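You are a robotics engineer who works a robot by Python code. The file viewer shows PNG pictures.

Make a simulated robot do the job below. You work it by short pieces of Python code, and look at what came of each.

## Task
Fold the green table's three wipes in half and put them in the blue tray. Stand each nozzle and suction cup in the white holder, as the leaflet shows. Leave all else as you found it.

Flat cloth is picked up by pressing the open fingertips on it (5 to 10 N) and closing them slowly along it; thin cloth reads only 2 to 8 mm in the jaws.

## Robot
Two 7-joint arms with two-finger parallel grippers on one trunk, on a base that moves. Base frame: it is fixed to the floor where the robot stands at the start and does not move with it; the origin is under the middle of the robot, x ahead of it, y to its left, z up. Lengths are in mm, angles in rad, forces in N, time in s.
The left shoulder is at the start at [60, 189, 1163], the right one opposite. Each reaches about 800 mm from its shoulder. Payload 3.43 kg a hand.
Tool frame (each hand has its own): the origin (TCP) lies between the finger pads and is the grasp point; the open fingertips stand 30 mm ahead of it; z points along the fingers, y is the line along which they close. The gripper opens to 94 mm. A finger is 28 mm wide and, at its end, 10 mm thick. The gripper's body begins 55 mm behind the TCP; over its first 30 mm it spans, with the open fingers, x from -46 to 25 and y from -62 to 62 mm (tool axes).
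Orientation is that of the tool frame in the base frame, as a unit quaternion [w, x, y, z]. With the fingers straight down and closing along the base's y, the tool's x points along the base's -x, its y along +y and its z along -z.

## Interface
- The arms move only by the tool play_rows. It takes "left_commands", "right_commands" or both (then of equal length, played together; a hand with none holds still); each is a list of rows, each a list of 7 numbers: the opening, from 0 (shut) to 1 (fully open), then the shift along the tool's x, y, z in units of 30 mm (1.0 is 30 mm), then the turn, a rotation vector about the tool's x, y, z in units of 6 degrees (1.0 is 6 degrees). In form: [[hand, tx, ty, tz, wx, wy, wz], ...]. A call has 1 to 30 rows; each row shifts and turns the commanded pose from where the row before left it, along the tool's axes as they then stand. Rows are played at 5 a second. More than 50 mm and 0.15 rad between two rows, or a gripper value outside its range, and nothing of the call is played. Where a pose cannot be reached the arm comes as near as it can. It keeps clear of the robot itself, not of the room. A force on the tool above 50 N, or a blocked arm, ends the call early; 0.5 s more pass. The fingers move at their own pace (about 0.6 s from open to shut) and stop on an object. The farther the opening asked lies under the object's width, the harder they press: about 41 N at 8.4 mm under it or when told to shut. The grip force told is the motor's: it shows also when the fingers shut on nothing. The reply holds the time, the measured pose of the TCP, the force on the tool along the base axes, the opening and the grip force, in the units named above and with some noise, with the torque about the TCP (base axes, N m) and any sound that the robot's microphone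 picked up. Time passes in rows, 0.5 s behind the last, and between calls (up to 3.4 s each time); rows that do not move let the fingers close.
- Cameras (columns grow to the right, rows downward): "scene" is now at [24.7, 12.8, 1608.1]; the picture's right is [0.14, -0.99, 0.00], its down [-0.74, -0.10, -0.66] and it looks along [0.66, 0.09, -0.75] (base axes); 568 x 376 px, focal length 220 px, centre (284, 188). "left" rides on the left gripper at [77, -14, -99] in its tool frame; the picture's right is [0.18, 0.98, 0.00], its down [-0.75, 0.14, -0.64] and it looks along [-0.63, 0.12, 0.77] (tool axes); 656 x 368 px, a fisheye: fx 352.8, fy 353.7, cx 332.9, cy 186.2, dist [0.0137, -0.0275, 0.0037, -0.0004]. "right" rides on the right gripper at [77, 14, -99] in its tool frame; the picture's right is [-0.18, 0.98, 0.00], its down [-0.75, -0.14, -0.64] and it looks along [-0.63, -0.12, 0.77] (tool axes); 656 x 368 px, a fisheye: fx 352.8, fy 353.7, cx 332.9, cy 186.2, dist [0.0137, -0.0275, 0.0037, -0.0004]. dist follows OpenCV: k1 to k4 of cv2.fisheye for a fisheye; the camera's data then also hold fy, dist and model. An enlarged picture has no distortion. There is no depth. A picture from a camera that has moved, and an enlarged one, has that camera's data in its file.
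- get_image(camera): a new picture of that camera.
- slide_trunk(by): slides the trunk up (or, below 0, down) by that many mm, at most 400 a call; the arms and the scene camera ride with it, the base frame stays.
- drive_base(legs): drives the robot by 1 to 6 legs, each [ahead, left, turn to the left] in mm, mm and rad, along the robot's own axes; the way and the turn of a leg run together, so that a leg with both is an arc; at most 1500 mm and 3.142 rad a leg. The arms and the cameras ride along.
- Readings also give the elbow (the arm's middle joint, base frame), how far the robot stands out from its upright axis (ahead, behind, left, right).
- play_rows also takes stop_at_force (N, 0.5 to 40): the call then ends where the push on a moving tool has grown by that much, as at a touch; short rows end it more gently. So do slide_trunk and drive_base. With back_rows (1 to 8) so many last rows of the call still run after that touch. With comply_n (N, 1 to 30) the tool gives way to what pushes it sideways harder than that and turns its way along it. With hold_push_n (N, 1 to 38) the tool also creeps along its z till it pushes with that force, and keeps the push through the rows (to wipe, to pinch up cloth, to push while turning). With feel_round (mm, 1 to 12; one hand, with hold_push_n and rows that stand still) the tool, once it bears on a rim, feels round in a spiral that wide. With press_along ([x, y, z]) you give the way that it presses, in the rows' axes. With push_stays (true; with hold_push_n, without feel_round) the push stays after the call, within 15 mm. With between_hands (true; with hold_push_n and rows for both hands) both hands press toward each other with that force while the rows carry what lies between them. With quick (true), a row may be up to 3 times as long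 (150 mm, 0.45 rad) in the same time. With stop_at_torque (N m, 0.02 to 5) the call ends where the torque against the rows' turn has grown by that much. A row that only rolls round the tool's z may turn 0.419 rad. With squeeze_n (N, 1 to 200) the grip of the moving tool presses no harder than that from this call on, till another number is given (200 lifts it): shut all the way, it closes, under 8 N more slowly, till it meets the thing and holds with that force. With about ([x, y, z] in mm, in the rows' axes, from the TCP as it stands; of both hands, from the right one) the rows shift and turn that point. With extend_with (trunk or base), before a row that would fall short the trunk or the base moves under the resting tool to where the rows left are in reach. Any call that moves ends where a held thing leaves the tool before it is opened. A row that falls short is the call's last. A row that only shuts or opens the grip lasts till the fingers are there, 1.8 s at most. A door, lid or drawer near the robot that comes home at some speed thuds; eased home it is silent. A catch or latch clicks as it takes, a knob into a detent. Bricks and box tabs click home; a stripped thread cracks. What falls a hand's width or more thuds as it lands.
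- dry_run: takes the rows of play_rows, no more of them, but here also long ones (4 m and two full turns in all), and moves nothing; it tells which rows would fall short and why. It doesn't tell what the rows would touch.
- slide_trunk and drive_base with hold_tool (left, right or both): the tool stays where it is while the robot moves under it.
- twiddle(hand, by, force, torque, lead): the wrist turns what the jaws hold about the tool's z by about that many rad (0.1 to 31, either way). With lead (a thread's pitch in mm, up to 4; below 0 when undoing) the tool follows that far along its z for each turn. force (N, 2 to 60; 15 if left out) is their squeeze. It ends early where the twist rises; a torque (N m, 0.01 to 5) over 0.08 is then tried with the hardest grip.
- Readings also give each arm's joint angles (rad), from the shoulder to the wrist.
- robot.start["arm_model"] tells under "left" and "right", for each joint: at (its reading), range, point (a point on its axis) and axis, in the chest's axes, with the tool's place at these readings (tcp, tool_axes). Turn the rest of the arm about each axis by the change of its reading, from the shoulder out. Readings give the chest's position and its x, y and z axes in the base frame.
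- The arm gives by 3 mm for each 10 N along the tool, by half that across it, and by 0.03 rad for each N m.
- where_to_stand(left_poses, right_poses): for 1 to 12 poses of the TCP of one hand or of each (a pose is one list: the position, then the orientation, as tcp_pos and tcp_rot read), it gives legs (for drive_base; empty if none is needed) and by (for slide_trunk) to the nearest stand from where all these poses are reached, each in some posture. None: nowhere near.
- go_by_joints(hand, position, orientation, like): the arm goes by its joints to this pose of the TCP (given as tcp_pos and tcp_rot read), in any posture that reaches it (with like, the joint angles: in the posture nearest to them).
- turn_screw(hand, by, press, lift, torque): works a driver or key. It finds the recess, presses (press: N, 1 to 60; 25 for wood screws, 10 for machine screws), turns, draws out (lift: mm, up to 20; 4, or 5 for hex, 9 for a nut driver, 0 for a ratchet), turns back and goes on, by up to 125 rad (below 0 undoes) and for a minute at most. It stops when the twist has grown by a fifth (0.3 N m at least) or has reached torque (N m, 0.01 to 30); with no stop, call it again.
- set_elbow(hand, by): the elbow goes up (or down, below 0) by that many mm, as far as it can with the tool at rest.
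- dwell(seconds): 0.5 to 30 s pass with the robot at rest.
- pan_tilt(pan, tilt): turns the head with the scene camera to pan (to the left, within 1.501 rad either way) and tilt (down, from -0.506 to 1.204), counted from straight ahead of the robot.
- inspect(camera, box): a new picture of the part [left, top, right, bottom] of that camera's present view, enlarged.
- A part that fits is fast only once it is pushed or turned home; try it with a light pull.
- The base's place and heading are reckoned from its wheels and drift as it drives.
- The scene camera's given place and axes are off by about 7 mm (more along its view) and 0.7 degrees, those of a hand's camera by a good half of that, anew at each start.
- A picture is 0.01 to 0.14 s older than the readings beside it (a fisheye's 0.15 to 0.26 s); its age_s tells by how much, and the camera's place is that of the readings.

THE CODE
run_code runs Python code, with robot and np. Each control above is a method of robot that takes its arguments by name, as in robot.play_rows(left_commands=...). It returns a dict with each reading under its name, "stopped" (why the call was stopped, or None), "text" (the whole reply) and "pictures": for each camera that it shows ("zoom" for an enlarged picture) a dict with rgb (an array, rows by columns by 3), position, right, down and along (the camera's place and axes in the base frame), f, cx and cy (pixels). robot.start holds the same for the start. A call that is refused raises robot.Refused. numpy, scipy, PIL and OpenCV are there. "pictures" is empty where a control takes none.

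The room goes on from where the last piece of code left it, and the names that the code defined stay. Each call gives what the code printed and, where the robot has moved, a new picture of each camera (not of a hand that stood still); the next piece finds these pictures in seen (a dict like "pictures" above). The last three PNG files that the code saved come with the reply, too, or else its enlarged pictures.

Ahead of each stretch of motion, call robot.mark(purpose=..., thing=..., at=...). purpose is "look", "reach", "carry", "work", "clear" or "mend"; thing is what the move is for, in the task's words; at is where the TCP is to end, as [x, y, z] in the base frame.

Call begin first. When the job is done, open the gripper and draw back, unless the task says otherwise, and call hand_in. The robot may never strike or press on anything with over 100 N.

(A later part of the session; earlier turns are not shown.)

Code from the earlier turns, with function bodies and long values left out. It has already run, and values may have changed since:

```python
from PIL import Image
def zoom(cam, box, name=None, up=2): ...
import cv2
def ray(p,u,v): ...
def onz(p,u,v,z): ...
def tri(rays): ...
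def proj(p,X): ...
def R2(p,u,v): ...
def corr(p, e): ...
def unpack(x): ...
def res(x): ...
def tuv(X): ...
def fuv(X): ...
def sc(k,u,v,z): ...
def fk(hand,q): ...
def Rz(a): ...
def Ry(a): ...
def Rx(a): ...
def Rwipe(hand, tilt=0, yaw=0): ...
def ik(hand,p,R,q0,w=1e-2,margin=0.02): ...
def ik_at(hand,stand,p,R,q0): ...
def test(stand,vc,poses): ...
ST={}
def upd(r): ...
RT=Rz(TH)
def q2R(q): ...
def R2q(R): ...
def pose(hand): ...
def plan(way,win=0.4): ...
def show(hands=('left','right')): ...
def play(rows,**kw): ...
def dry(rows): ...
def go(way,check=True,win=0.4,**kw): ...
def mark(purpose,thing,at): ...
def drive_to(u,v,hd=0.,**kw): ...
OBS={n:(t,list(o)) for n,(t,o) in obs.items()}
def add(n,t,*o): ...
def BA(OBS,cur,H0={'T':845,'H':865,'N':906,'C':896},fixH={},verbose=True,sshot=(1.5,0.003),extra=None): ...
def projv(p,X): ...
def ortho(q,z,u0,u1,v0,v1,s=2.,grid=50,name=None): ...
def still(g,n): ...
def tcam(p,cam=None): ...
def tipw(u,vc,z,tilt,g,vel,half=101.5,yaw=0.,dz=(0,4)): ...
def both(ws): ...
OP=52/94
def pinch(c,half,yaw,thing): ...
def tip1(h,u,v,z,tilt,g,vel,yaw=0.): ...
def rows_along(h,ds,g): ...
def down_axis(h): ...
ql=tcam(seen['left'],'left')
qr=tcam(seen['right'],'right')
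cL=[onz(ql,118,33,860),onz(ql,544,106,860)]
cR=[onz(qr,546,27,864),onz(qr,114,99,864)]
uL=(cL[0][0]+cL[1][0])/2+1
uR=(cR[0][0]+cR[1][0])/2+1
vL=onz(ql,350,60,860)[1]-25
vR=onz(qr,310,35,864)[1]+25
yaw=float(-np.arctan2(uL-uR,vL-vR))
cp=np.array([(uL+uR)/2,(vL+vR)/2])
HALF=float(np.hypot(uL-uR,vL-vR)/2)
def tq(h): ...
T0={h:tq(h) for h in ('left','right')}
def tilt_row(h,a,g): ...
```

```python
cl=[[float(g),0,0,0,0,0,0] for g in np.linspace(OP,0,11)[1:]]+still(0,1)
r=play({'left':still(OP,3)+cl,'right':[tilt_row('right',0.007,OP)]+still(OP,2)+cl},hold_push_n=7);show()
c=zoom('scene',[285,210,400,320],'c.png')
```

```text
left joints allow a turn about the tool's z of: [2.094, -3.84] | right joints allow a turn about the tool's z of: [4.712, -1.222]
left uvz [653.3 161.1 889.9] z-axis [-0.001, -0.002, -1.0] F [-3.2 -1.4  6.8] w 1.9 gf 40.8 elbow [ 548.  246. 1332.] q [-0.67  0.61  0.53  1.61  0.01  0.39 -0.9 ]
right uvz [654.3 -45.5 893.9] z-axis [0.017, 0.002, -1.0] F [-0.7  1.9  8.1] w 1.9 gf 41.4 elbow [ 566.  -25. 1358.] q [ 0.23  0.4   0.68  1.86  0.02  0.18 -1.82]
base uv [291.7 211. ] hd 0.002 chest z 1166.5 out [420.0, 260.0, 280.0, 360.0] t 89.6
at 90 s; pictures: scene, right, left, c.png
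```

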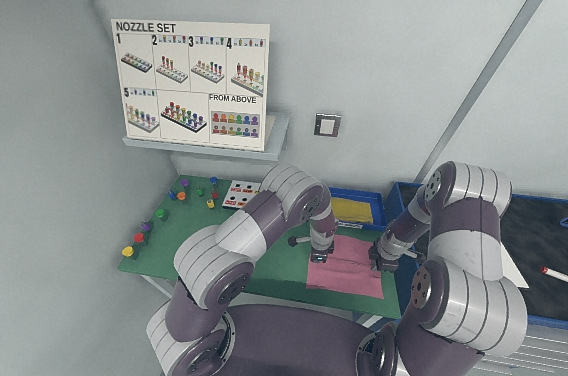

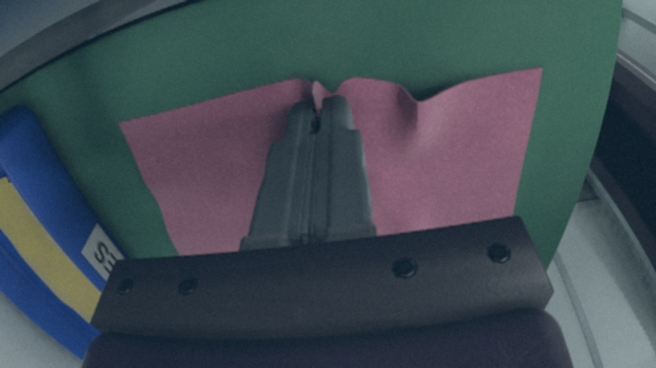

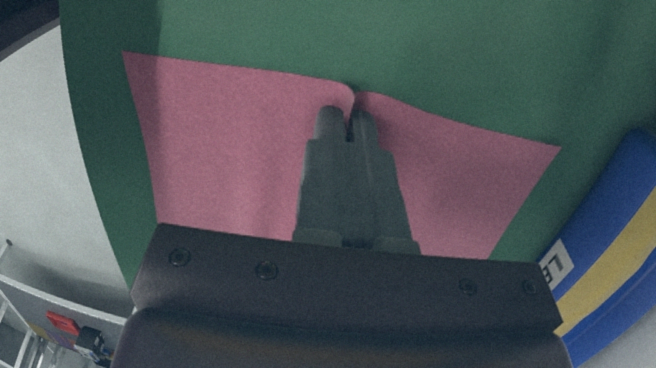

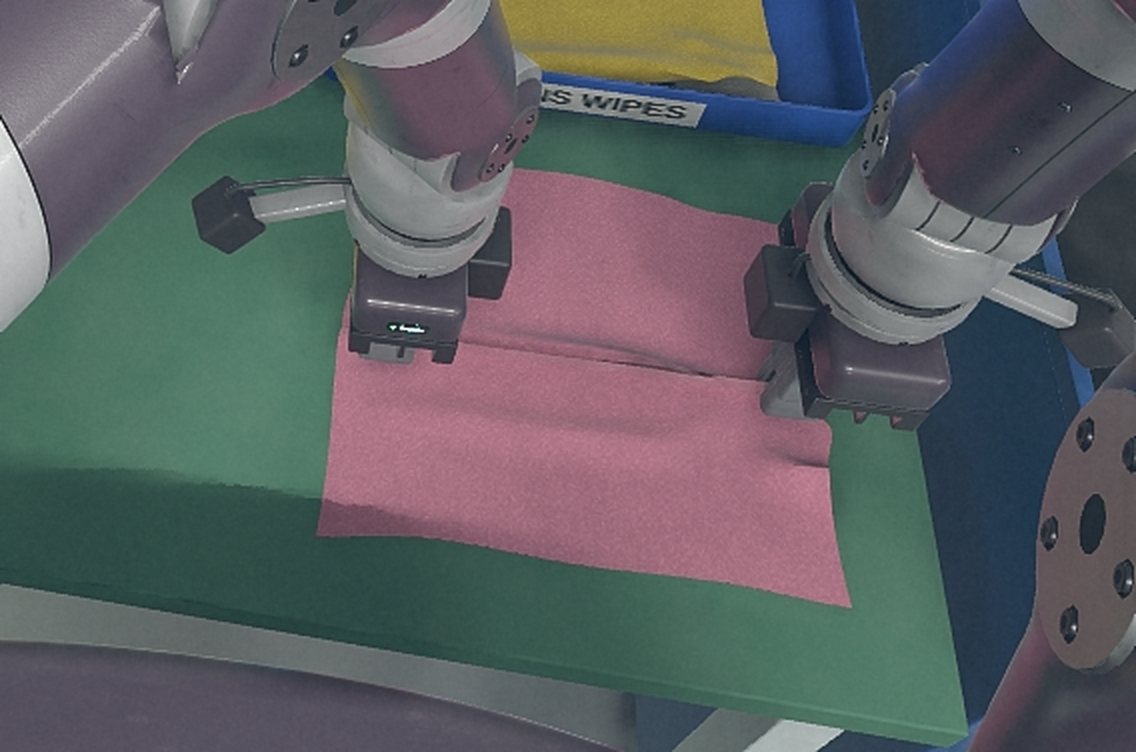

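```python
ql=tcam(seen['left'],'left');qr=tcam(seen['right'],'right')
print('L',onz(ql,122,52,860),onz(ql,561,147,860),'pinch',onz(ql,353,97,866))
print('R',onz(qr,542,68,864),onz(qr,119,123,864),'pinch',onz(qr,322,90,870))
a=zoom('left',[290,60,420,170],'a.png',1)
b=zoom('right',[270,40,470,160],'b.png',1)
```

```text
L [551.31 188.68 860.  ] [767.9  179.28 860.  ] pinch [653.57 182.9  866.  ]
R [559.81 -63.73 864.  ] [749.23 -69.77 864.  ] pinch [651.49 -66.76 870.  ]
at 90 s; pictures: a.png, b.png
```

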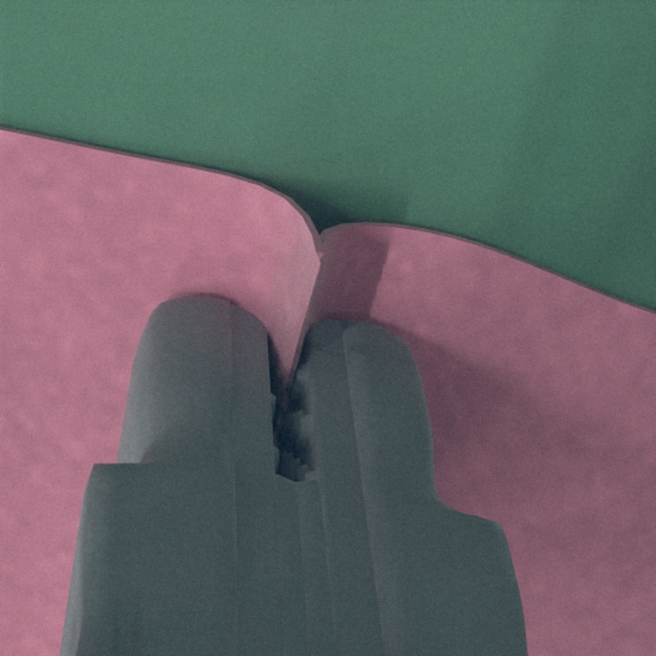

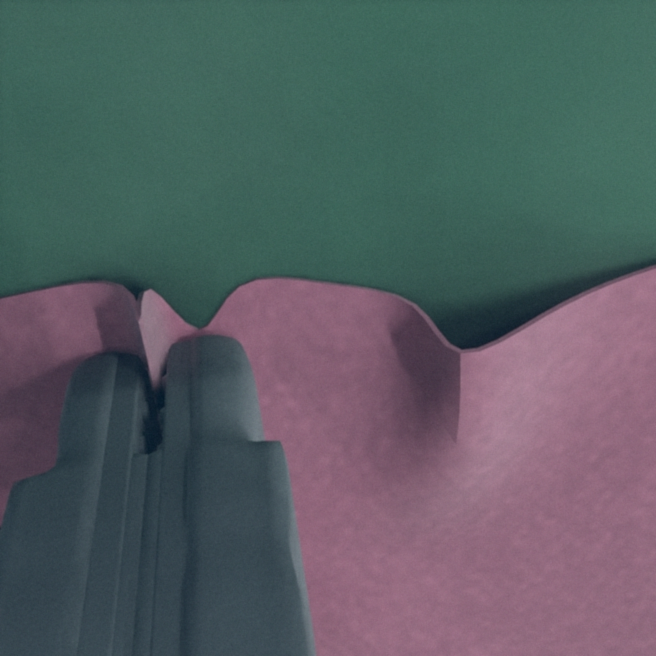

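```python
mark('work','pink wipe',[670,161,1055])
way=both([tipw(654,57.8,880,0,0,40,HALF,yaw),tipw(654,57.8,960,0,0,90,HALF,yaw),tipw(672,60,1028,3,0,110,HALF,0)])
r=go(way);show()
a=zoom('left',[230,0,470,240],'a.png',1)
b=zoom('right',[200,0,440,240],'b.png',1)
c=zoom('scene',[290,190,410,280],'c.png')
```

```text
left joints allow a turn about the tool's z of: [2.094, -3.84] | right joints allow a turn about the tool's z of: [4.712, -1.222]
left uvz [ 671.6  163.  1054.7] z-axis [0.05, 0.003, -0.999] F [ 0.9 -0.3 -0.3] w 1.9 gf 40.8 elbow [ 487.  297. 1424.] q [-0.66  0.3   0.35  1.69 -0.05  0.76 -0.88]
right uvz [ 672.2  -42.6 1059.4] z-axis [0.05, -0.003, -0.999] F [0.2 0.5 0.1] w 1.9 gf 41.1 elbow [ 465.    0. 1450.] q [ 0.21  0.06  0.43  1.96  0.01  0.65 -1.79]
base uv [291.8 211.1] hd 0.002 chest z 1166.5 out [420.0, 260.0, 280.0, 360.0] t 92.7
at 93 s; pictures: scene, right, left, a.png, b.png, c.png
```

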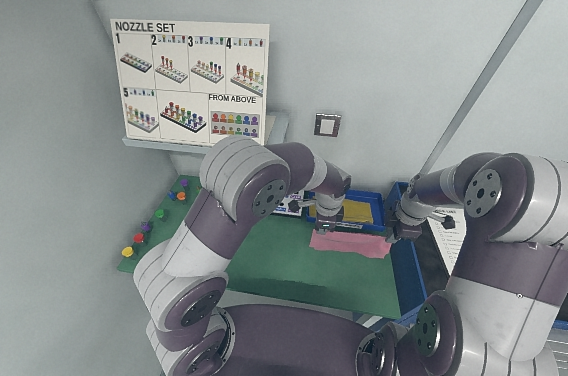

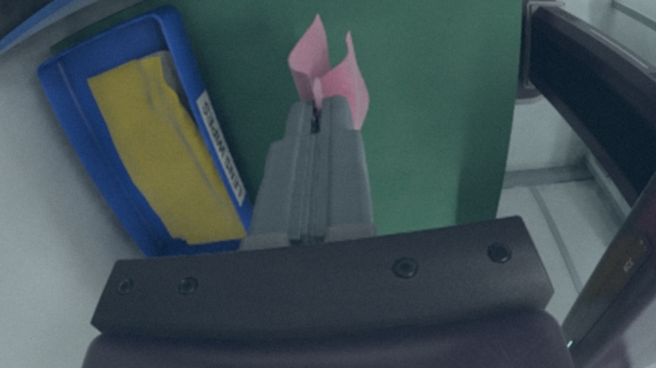

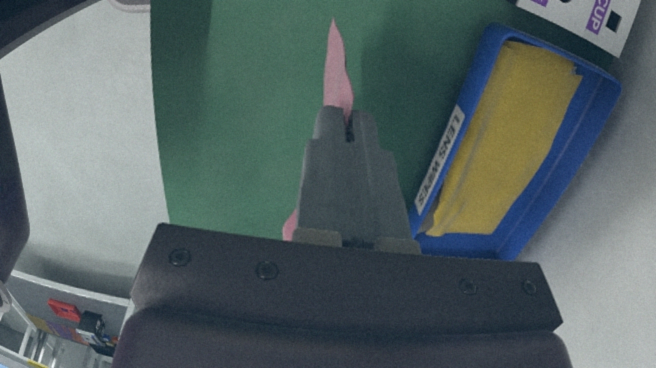

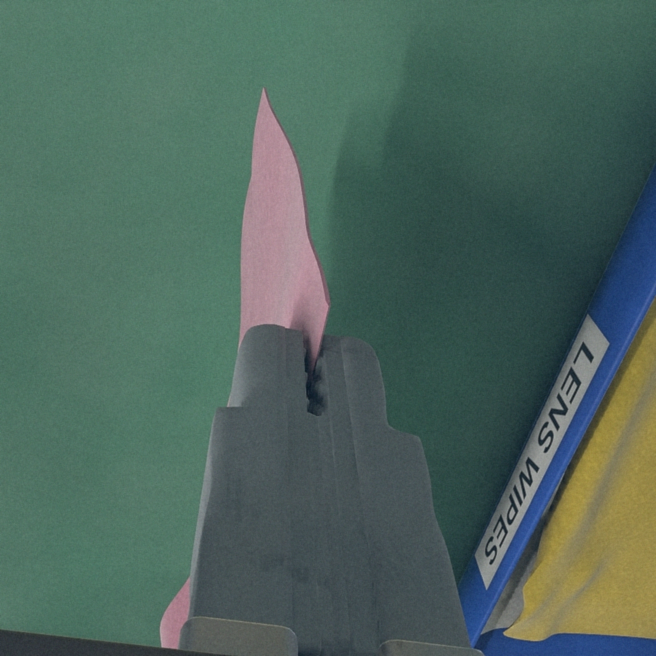

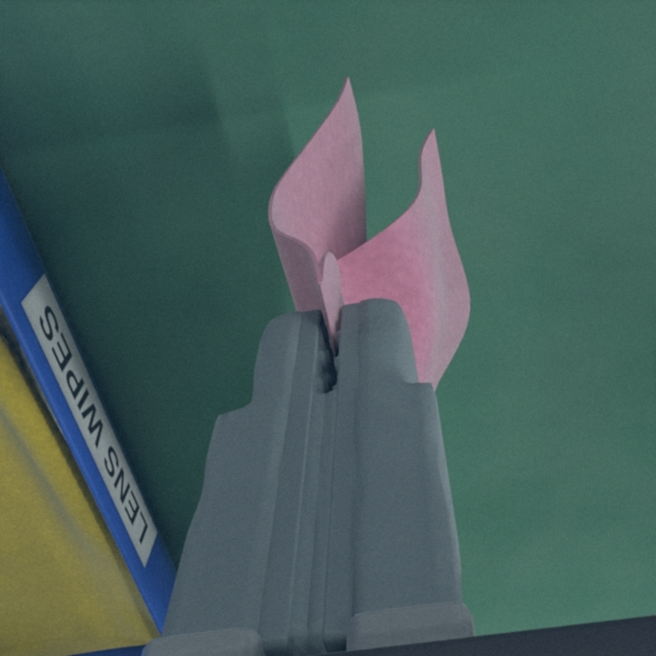

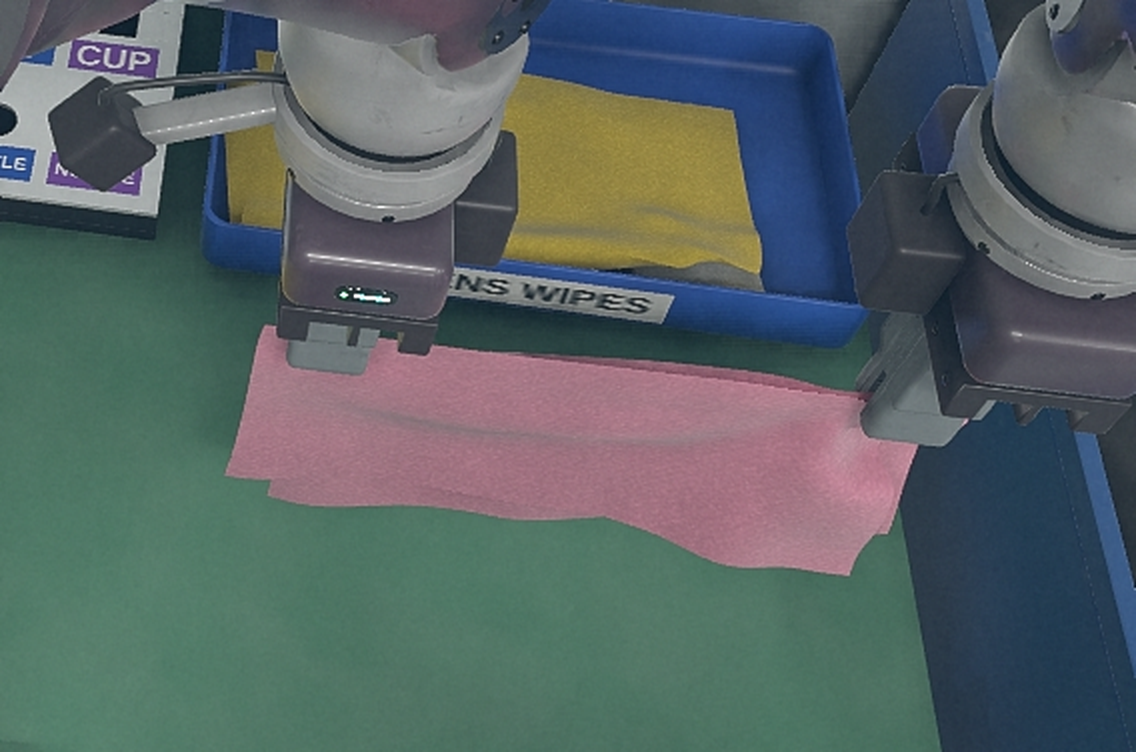

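```python
qa,qb,qc=tcam(a,'left'),tcam(b,'right'),tcam(c,'scene')
pn,e=tri([ray(qa,264,88),ray(qc,112.5,237.5)]);print('L near',pn,e)
o,d_=ray(qc,133.5,248);print('L far',[o+d_*(u-o[0])/d_[0] for u in (pn[0],pn[0]+4)])
print('R far',tri([ray(qb,348,77),ray(qc,445,266)]),'near',tri([ray(qb,434,128),ray(qc,425,287.5)]))
```

```text
L near [665.55 193.18 930.  ] [0.7, 0.7]
L far [array([665.55, 175.48, 915.88]), array([669.55, 174.93, 907.99])]
R far (array([676.08, -69.23, 930.29]), [1.2, 1.2]) near (array([657.26, -52.64, 926.22]), [1.6, 1.6])
at 93 s; pictures: none, as the robot has not moved
```

```python
VC=62
mark('carry','pink wipe',[836,VC+103,912])
W=lambda u,z,t,vel,yaw=0.: tipw(u,VC,z,t,0,vel,HALF,yaw)
r=go(both([W(780,1035,12,170),W(912,1032,25,140),W(934,995,25,70),W(943,976,25,35,0.09)]))
r=go(both([W(943,969,25,25,0.09),W(934,961,25,30),W(908,952,24,55),W(875,926,20,70),W(852,900,15,65),W(843,886,12,40)]));show()
a=zoom('left',[230,20,530,240],'a.png',1)
b=zoom('right',[130,10,430,220],'b.png',1)
c=zoom('scene',[290,165,410,250],'c.png')
```

```text
left joints allow a turn about the tool's z of: [2.094, -3.84] | right joints allow a turn about the tool's z of: [4.887, -1.047]
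left joints allow a turn about the tool's z of: [1.92, -3.84] | right joints allow a turn about the tool's z of: [4.712, -1.222]
left uvz [837.7 164.8 915.5] z-axis [0.212, -0.004, -0.977] F [ 0.5 -0.8 -0.1] w 1.9 gf 41.2 elbow [ 604.  267. 1288.] q [-0.49  0.9   0.32  1.16 -0.18  0.58 -0.94]
right uvz [836.5 -41.1 920. ] z-axis [0.208, 0.008, -0.978] F [0.5 1.4 0. ] w 1.9 gf 41.2 elbow [ 610.  -14. 1325.] q [ 0.15  0.69  0.44  1.4   0.09  0.4  -1.8 ]
base uv [291.8 211.1] hd 0.002 chest z 1166.7 out [580.0, 260.0, 280.0, 360.0] t 101.1
at 101 s; pictures: scene, right, left, a.png, b.png, c.png
```

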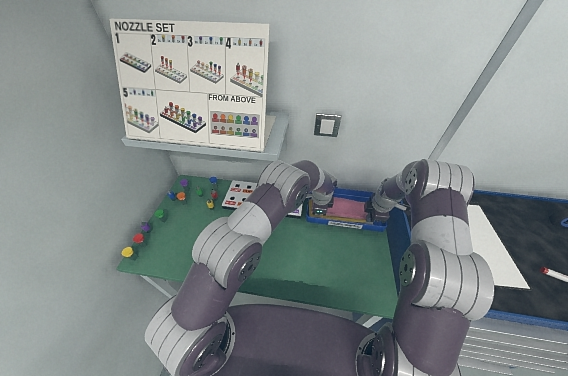

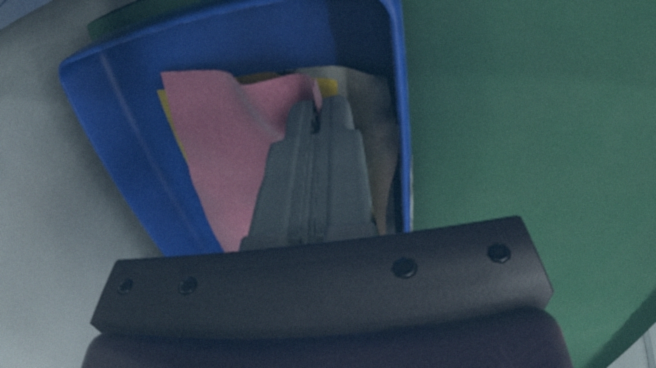

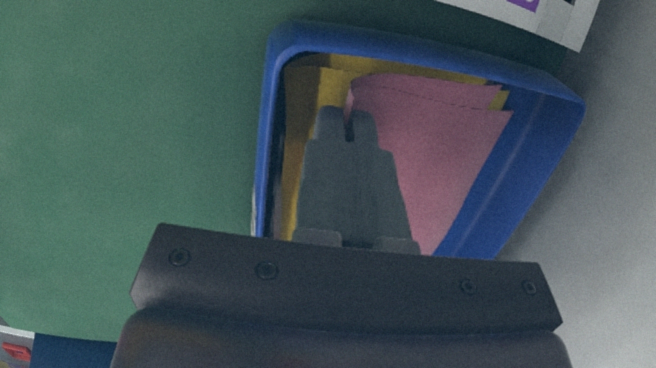

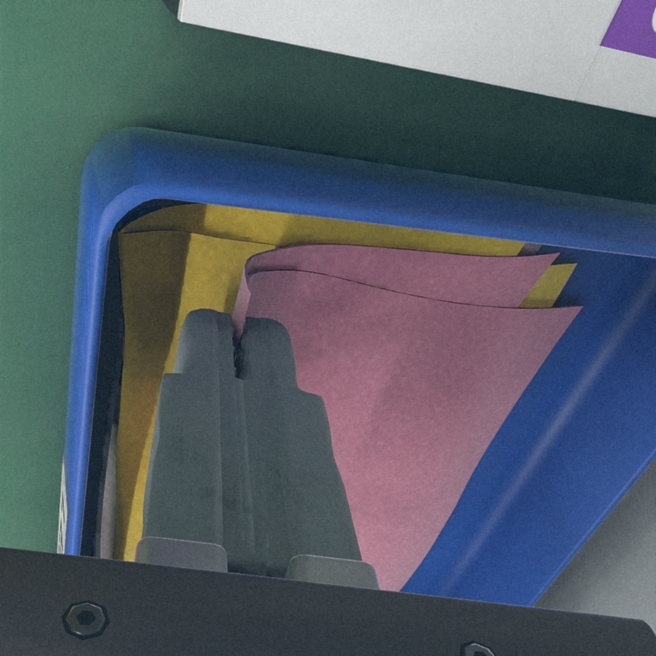

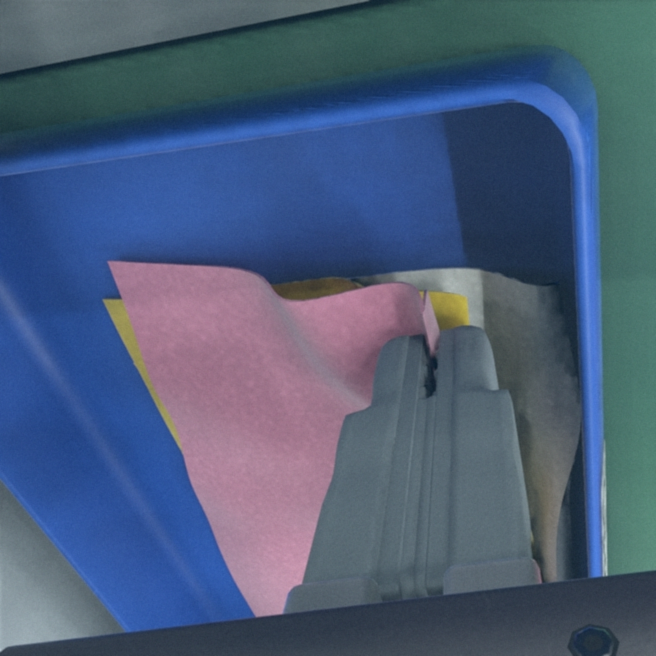

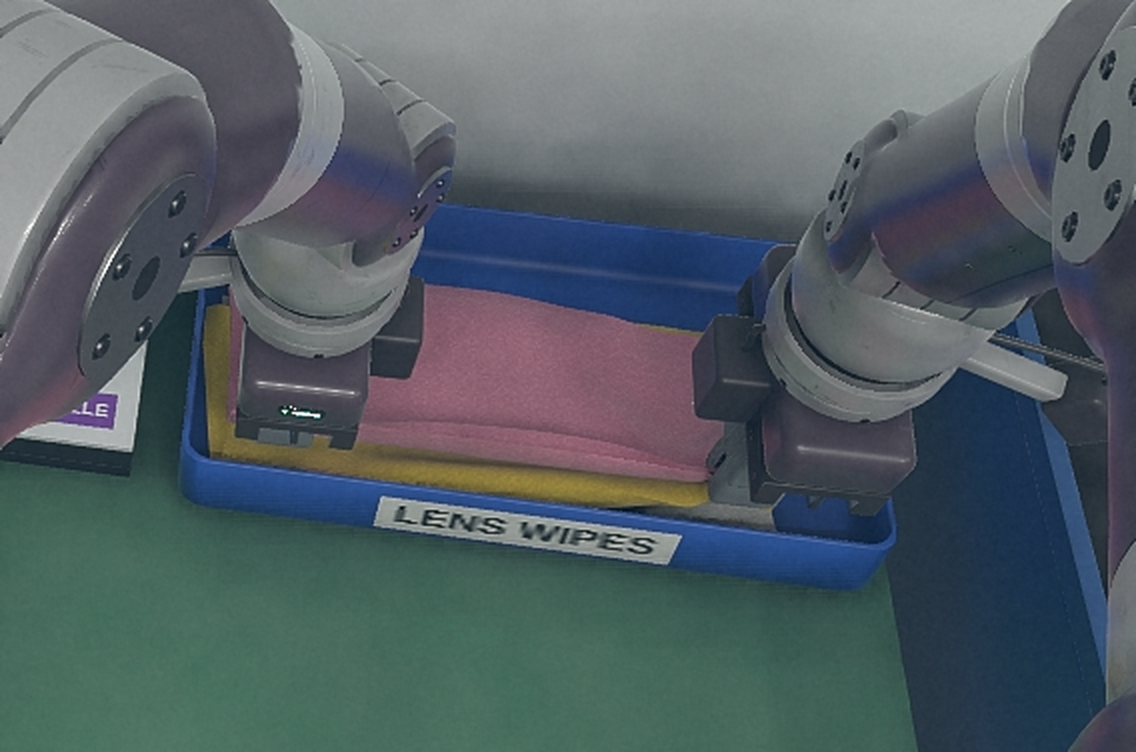

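```python
qa,qb,qc=tcam(a,'left'),tcam(b,'right'),tcam(c,'scene')
print('L bottom',onz(qa,560,252,868),'top',onz(qa,582,306,869),'R top',onz(qb,107,261,872))
b=zoom('right',[200,40,330,130],'b.png',2)
```

```text
L bottom [938.33 192.7  868.  ] top [954.89 177.97 869.  ] R top [931.56 -72.42 872.  ]
at 101 s; pictures: b.png
```

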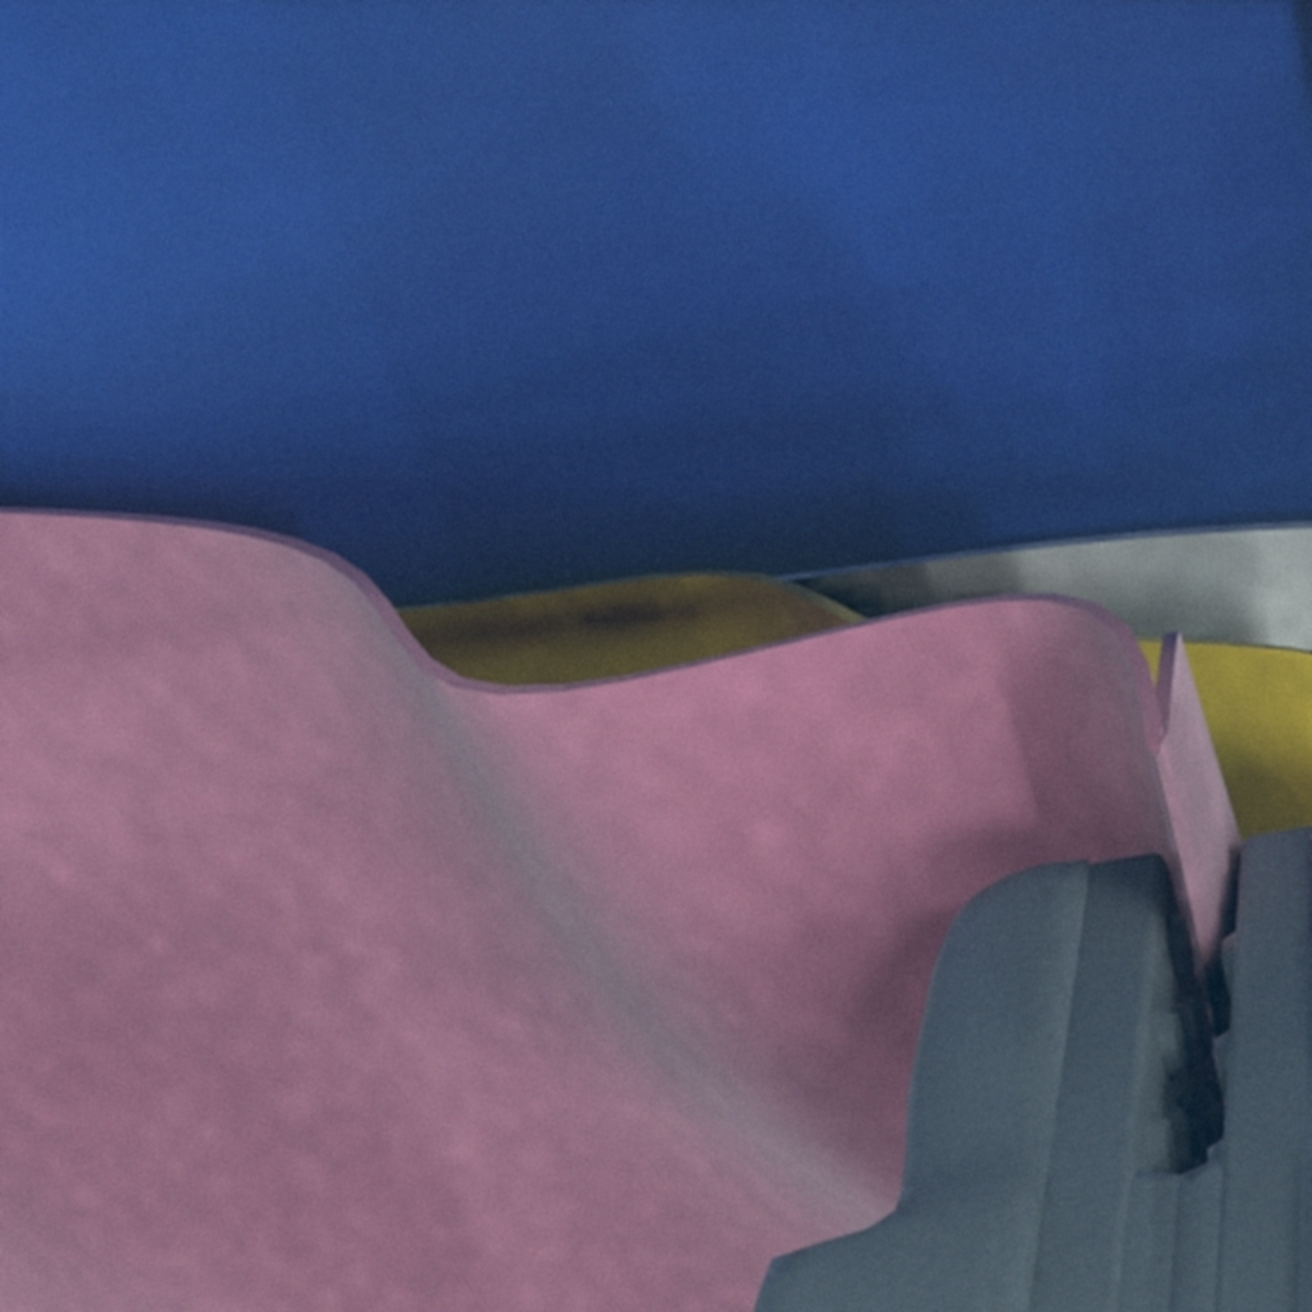

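```python
r=go(both([tipw(839,VC,886,10,0,25,HALF,-0.03)]));show()
b=zoom('right',[130,10,430,220],'b.png',1)
b2=zoom('right',[200,40,330,130],'a.png',1)
c=zoom('scene',[300,180,395,243],'c.png')
```

```text
left joints allow a turn about the tool's z of: [1.92, -4.014] | right joints allow a turn about the tool's z of: [4.712, -1.222]
left uvz [836.6 165.  915.7] z-axis [0.166, -0.004, -0.986] F [ 0.2 -1.7 -0.1] w 1.9 gf 40.8 elbow [ 607.  268. 1285.] q [-0.48  0.92  0.29  1.13 -0.12  0.64 -1.02]
right uvz [830.9 -41.1 919.3] z-axis [0.174, -0.005, -0.985] F [ 0.6  2.3 -0.2] w 1.9 gf 40.7 elbow [ 611.  -13. 1325.] q [ 0.14  0.7   0.44  1.4   0.05  0.44 -1.73]
base uv [291.8 211.1] hd 0.002 chest z 1166.7 out [580.0, 260.0, 280.0, 360.0] t 102.3
at 102 s; pictures: scene, right, b.png, a.png, c.png
```

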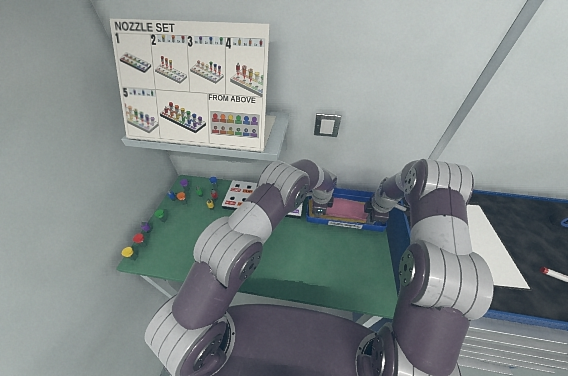

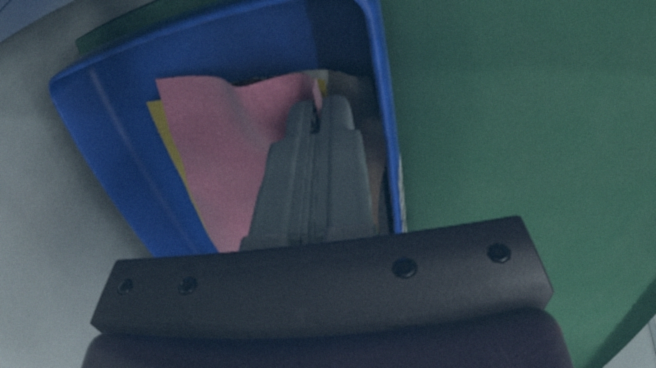

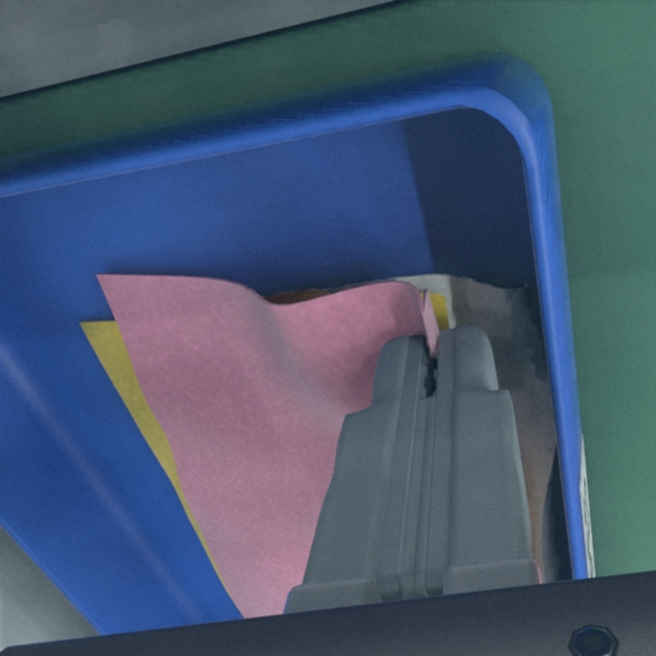

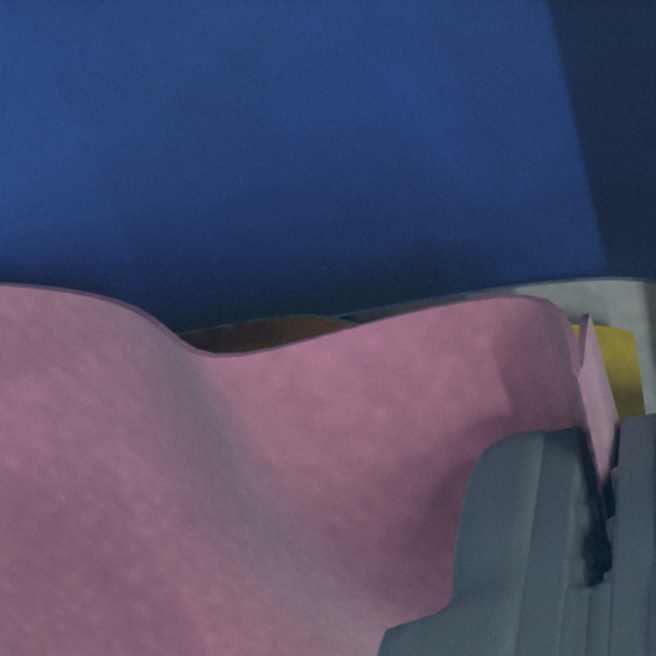

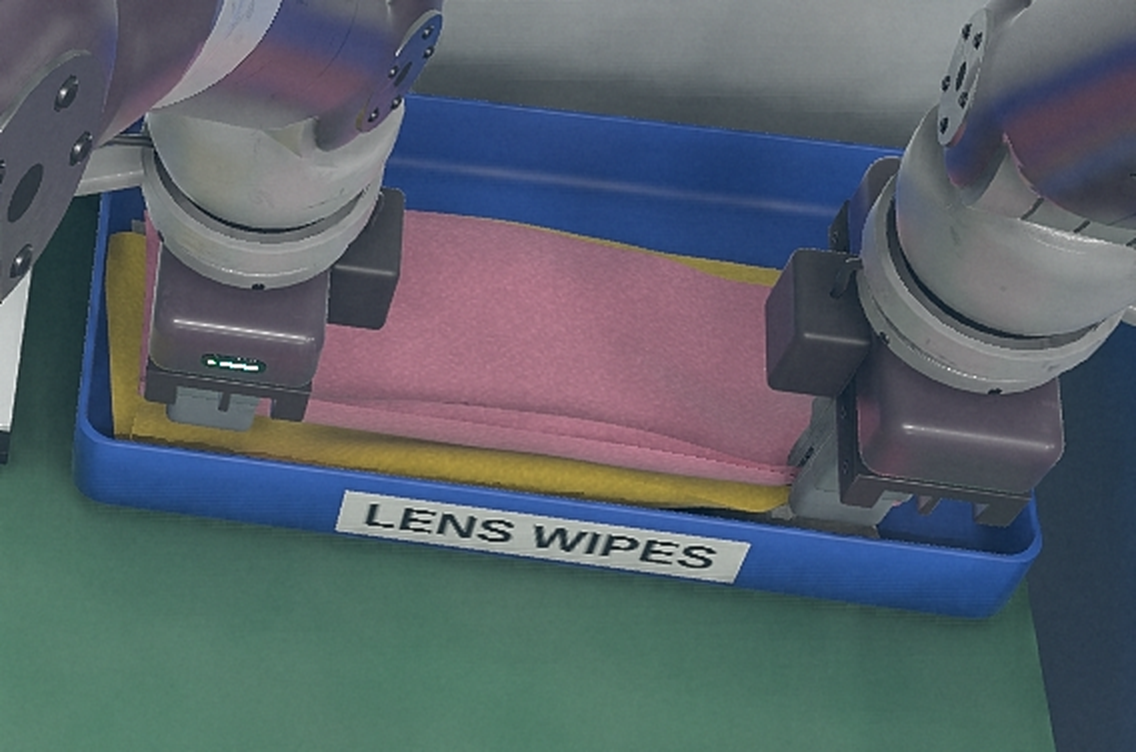

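```python
mark('clear','pink wipe',[810,VC+103,995])
g=14/94
r=play({'left':still(g,2),'right':still(g,2)})
r=go(both([tipw(838,VC,915,11,g,70,HALF,-0.03),tipw(815,VC,968,15,30/94,110,HALF)]));show()
a=zoom('left',[250,0,550,240],'a.png',1)
b=zoom('right',[110,0,410,220],'b.png',1)
c=zoom('scene',[300,175,395,238],'c.png')
```

```text
left joints allow a turn about the tool's z of: [1.92, -4.014] | right joints allow a turn about the tool's z of: [4.712, -1.222]
left joints allow a turn about the tool's z of: [2.094, -3.84] | right joints allow a turn about the tool's z of: [4.712, -1.047]
left uvz [807.1 165.8 996.9] z-axis [0.263, 0.002, -0.965] F [ 0.6  0.4 -0.2] w 28.9 gf 0.0 elbow [ 561.  278. 1358.] q [-0.54  0.62  0.35  1.36 -0.25  0.59 -0.85]
right uvz [ 807.8  -41.1 1001. ] z-axis [0.256, 0.002, -0.967] F [ 0.4 -0.3 -0.5] w 31.0 gf 0.1 elbow [ 558.   -9. 1389.] q [ 0.16  0.42  0.45  1.6   0.1   0.43 -1.82]
base uv [291.8 211.1] hd 0.002 chest z 1166.7 out [550.0, 260.0, 280.0, 360.0] t 105.3
at 105 s; pictures: scene, right, left, a.png, b.png, c.png
```

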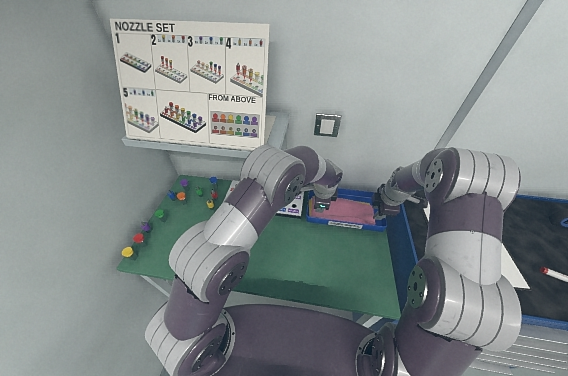

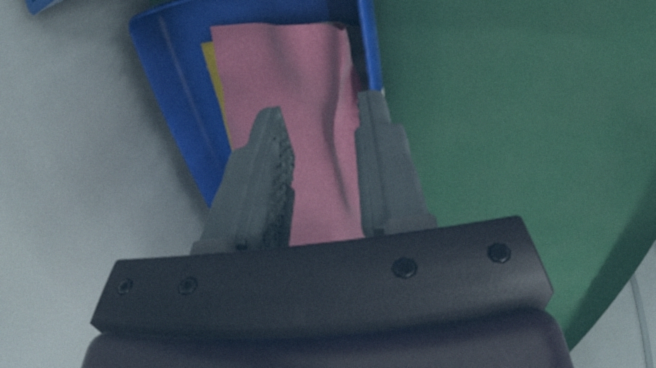

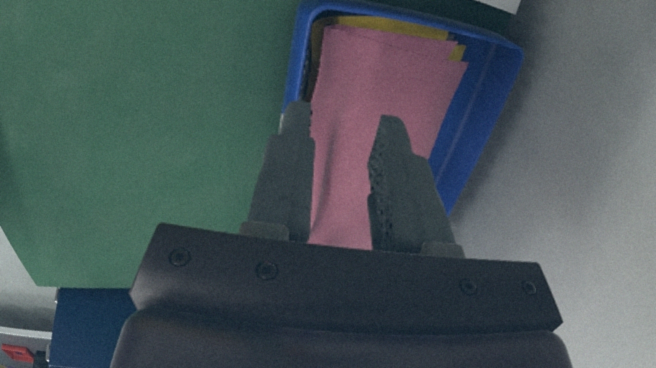

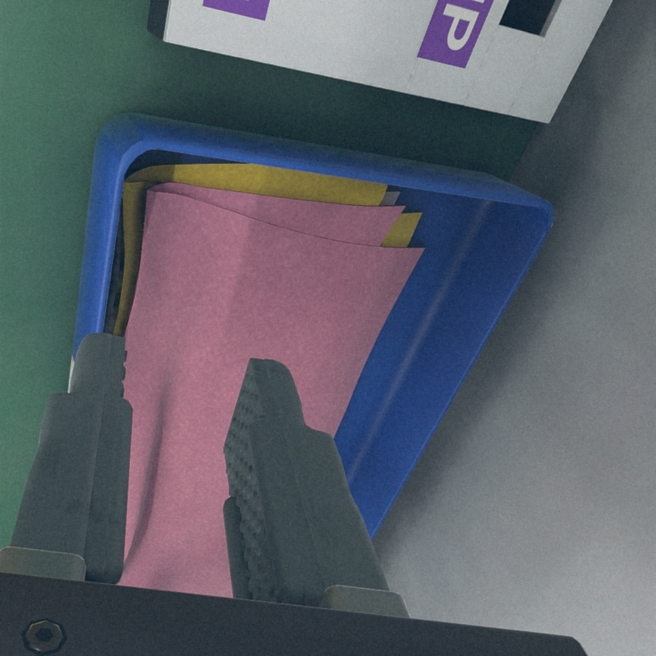

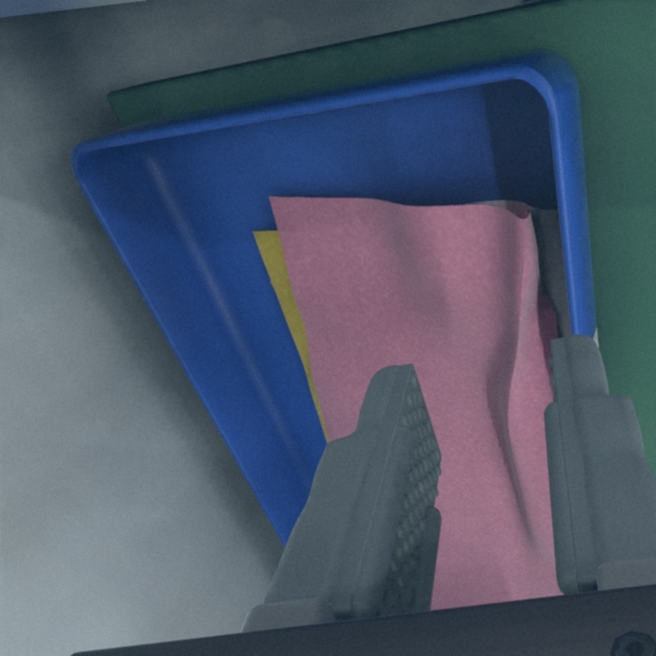

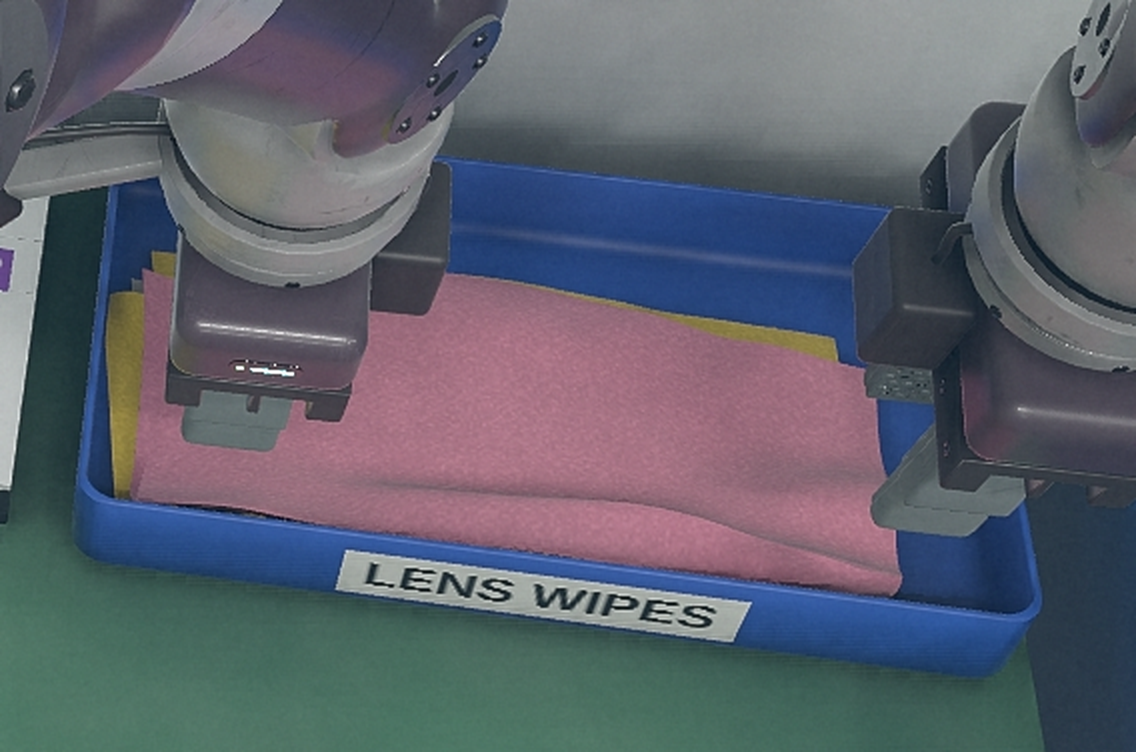

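```python
add('cy','C',('s4',220,617));add('cr','C',('s4',345,466));add('cg','C',('s4',579,192))
add('co','C',('s5',305,355));add('cp','C',('s5',339,195));add('cb','C',('s5',692,160))
add('nb','N',('s5',159,292));add('ng','N',('s5',499,246));add('nr','N',('s5',685,287));add('ny','N',('s5',636,402))
add('hc0','H',('s5',986,241));add('hn0','H',('s5',922,391));add('holNL','H',('s5',794,478));add('holFL','H',('s5',926,177))
add('hn5','H',('s3',237,243));add('hc5','H',('s3',250,162))
add('yelFR','T',('s6',412,128));add('yelNR','T',('s6',336,583));add('pinkFL','T',('s6',454,128));add('pinkNL','T',('s6',416,592));add('pinkNR','T',('s6',967,674))
add('whFL','T',('l3',420,1012));add('cg','C',('l3',612,785));add('no','N',('r3',483,991));add('yelFL','T',('r3',637,522))
P2,H2,vw,xs=BA(OBS,2,H0={'T':860,'H':882,'N':922,'C':912})
```

```text
cam [[-0.9  0.9 -0.8  0.8 -0.6 -0.1 -1.8]
 [-0.9 -0.2 -2.2 -0.5 -0.5  1.2 -0.1]
 [ 1.3 -0.2  0.8 -0.3  0.1 -1.1 -0. ]]
shots {'l0': [-0.5, 0.1, -0.6, 0.0, -1.0, -0.1], 'l1': [-1.0, 0.1, 0.7, -0.5, 0.3, 0.8], 'l3': [1.0, -0.4, -0.8, 0.2, 0.4, -0.1], 'r0': [0.7, 0.3, 0.6, -0.8, -1.5, -1.5], 'r0b': [-0.3, 0.1, -0.3, -0.6, 0.7, 0.8], 'r1': [0.1, -1.1, -0.4, 1.1, 0.9, 0.3], 'r3': [0.2, 0.5, 0.4, 0.2, -0.3, -0.3], 's0': [-0.1, 0.6, -0.4, 0.1, -0.3, -0.1], 's1': [-0.1, -0.3, 0.2, 0.2, 0.0, 0.2], 's3': [0.1, 0.1, 0.0, -0.1, 0.1, 0.0], 's4': [-0.1, 0.0, 0.1, 0.1, -0.0, -0.2]}
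stands [[ 6.1 -1.2 -2.7]
 [-2.6 -3.5  2.9]] H {'T': 860.9, 'H': 883.0, 'N': 922.9, 'C': 912.8, 'F': 0.0}
pinkNL [526.7 190.5 860.9] [0.4 0.2 0.6 0.4 0.2 0.3]
yelNR [525.4 228.3 860.9] [0.2 0.1 0.2 0.2 0.1]
yelNL [537.9 476.2 860.9] [0.3 0.5 0.5 0.7 0.2 0. ]
whNR [534.2 502.  860.9] [0.2 0.4 0.5 0.2 0.2 0.6]
whFL [787.9 744.5 860.9] [0.1 0.4 0.4 0.2]
pinkNR [527.9 -57.9 860.9] [0.3 0.2]
whNL [537.9 750.9 860.9] [0.7 3.2 0.3]
yelFR [775.3 213.  860.9] [0.4 0.7 0.3 0.3 0.2]
ny [821.6 613.2 922.9] [0.8 0.7 0.4 1.9 0.2 1.1]
ng [884.2 689.1 922.9] [1.3 1.8 0.6 1.4 0.4 0.6]
nb [846.4 799.1 922.9] [0.9 0.6 1.  1.2]
np [681.3 821.2 922.9] [0.2 0.2 0.3]
cg [736.3 787.1 912.8] [0.6 0.5 0.6 0.1]
co [834.4 743.3 912.8] [0.9 1.  0.4 1. ]
cp [909.1 766.2 912.8] [1.  0.7 1.2 0.6]
legNL [556.9 832.3   0. ] [0.3 0.5]
legNR [548.3 -73.4   0. ] [0.4 1. ]
legFL [957.1 821.6   0. ] [0.2 0.3]
pinkFL [779.6 189.  860.9] [0.7 0.4 0.5]
yelFL [788.3 461.7 860.9] [1.2 0.6 0.8 0.4]
holNL [826.6 568.3 883. ] [2.2 1.2 0.  1.  0.5]
holFL [976.5 566.3 883. ] [1.2 0.2 0.8 2.1 1. ]
holNR [818.2 232.3 883. ] [2.3 1.4]
holFR [971.  231.4 883. ] [0.]
hn0 [871.6 535.2 883. ] [0.2 0.3 0.9 0.8 0.6]
hn1 [871.1 480.9 883. ] [0.7 0.6 1.1]
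hn2 [870.4 427.1 883. ] [0.4 0.2 0.5]
hn3 [869.6 373.3 883. ] [0.6 0.3 0.9]
hn4 [868.6 319.5 883. ] [0.7 0.5 0.7]
hn5 [867.1 265.7 883. ] [0.2 0.2]
hc0 [946.2 533.6 883. ] [0.5 0.2 0.4 1.  0.2]
hc1 [945.3 479.6 883. ] [0.6 0.4 0.7 0.7]
hc2 [944.7 425.7 883. ] [0.2 0.3 0.4]
hc3 [944.  372.1 883. ] [0.2 0.1 0. ]
hc4 [942.8 317.8 883. ] [0.]
hc5 [942.2 263.9 883. ] [0.2 0.3]
nr [874.7 615.7 922.9] [0.5 1.  0.7 0.8 0.1 0.4]
no [755.9 477.7 922.9] [0.3 0.7 0.7 0.2]
cb [944.5 642.5 912.8] [0.2 0.5 0.8 0.7 0.7]
cr [624.1 805.1 912.8] [1.2 1.2 0.2]
cy [570.4 812.6 912.8] [1.1 0.6]
at 105 s; pictures: none, as the robot has not moved
```

```python
def patch(q,c,z,half=25,s=6,enh=True):
    im=ortho(q,z,c[0]-half,c[0]+half,c[1]-half,c[1]+half,s,grid=0)
    if enh:
        g=cv2.GaussianBlur(im.astype(np.float32),(0,0),1.0);m=np.median(g.reshape(-1,3),0)
        im=np.clip((g-m)*3.5+128,0,255).astype(np.uint8)
    n=im.shape[0]//2;cv2.drawMarker(im,(n,n),(255,0,0),cv2.MARKER_CROSS,8,1)
    return im
def inview(q,X):
    uv=proj(q,X);return 0<uv[0]<q['rgb'].shape[1] and 0<uv[1]<q['rgb'].shape[0]
vsel={'cy':['s4','a'],'cr':['s4','a','s1','zr2'],'cg':['s4','a','l3','zr2'],'co':['s5','a','l3','l1'],'cp':['s5','a','l1','zr2'],'cb':['s5','a','l1','r1']}
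for fn,ns in (('a.png',['cy','cr','cg']),('b.png',['co','cp','cb'])):
    rows=[]
    for n in ns:
        ims=[]
        for k in vsel[n]:
            im=patch(vw(k),P2[n],H2['T']);cv2.putText(im,n+' '+k,(4,16),0,.6,(255,255,0),2);ims.append(im)
        while len(ims)<4: ims.append(np.zeros_like(ims[0]))
        rows.append(np.hstack(ims))
    Image.fromarray(np.vstack(rows)).save(fn)
ims=[patch(vw(k),P2[n],H2['H'],20,8,False) for k,n in (('r1','hc3'),('r1','hn3'),('l1','hc0'),('l1','hn0'))]
ims2=[patch(vw(k),P2[n],z,20,8,False) for k,n,z in (('l3','cg',H2['C']),('l1','co',H2['C']),('r3','no',H2['T']),('r3','no',H2['T']+45))]
Image.fromarray(np.vstack([np.hstack(ims),np.hstack(ims2)])).save('c.png')
```

```text
at 105 s; pictures: a.png, b.png, c.png
```

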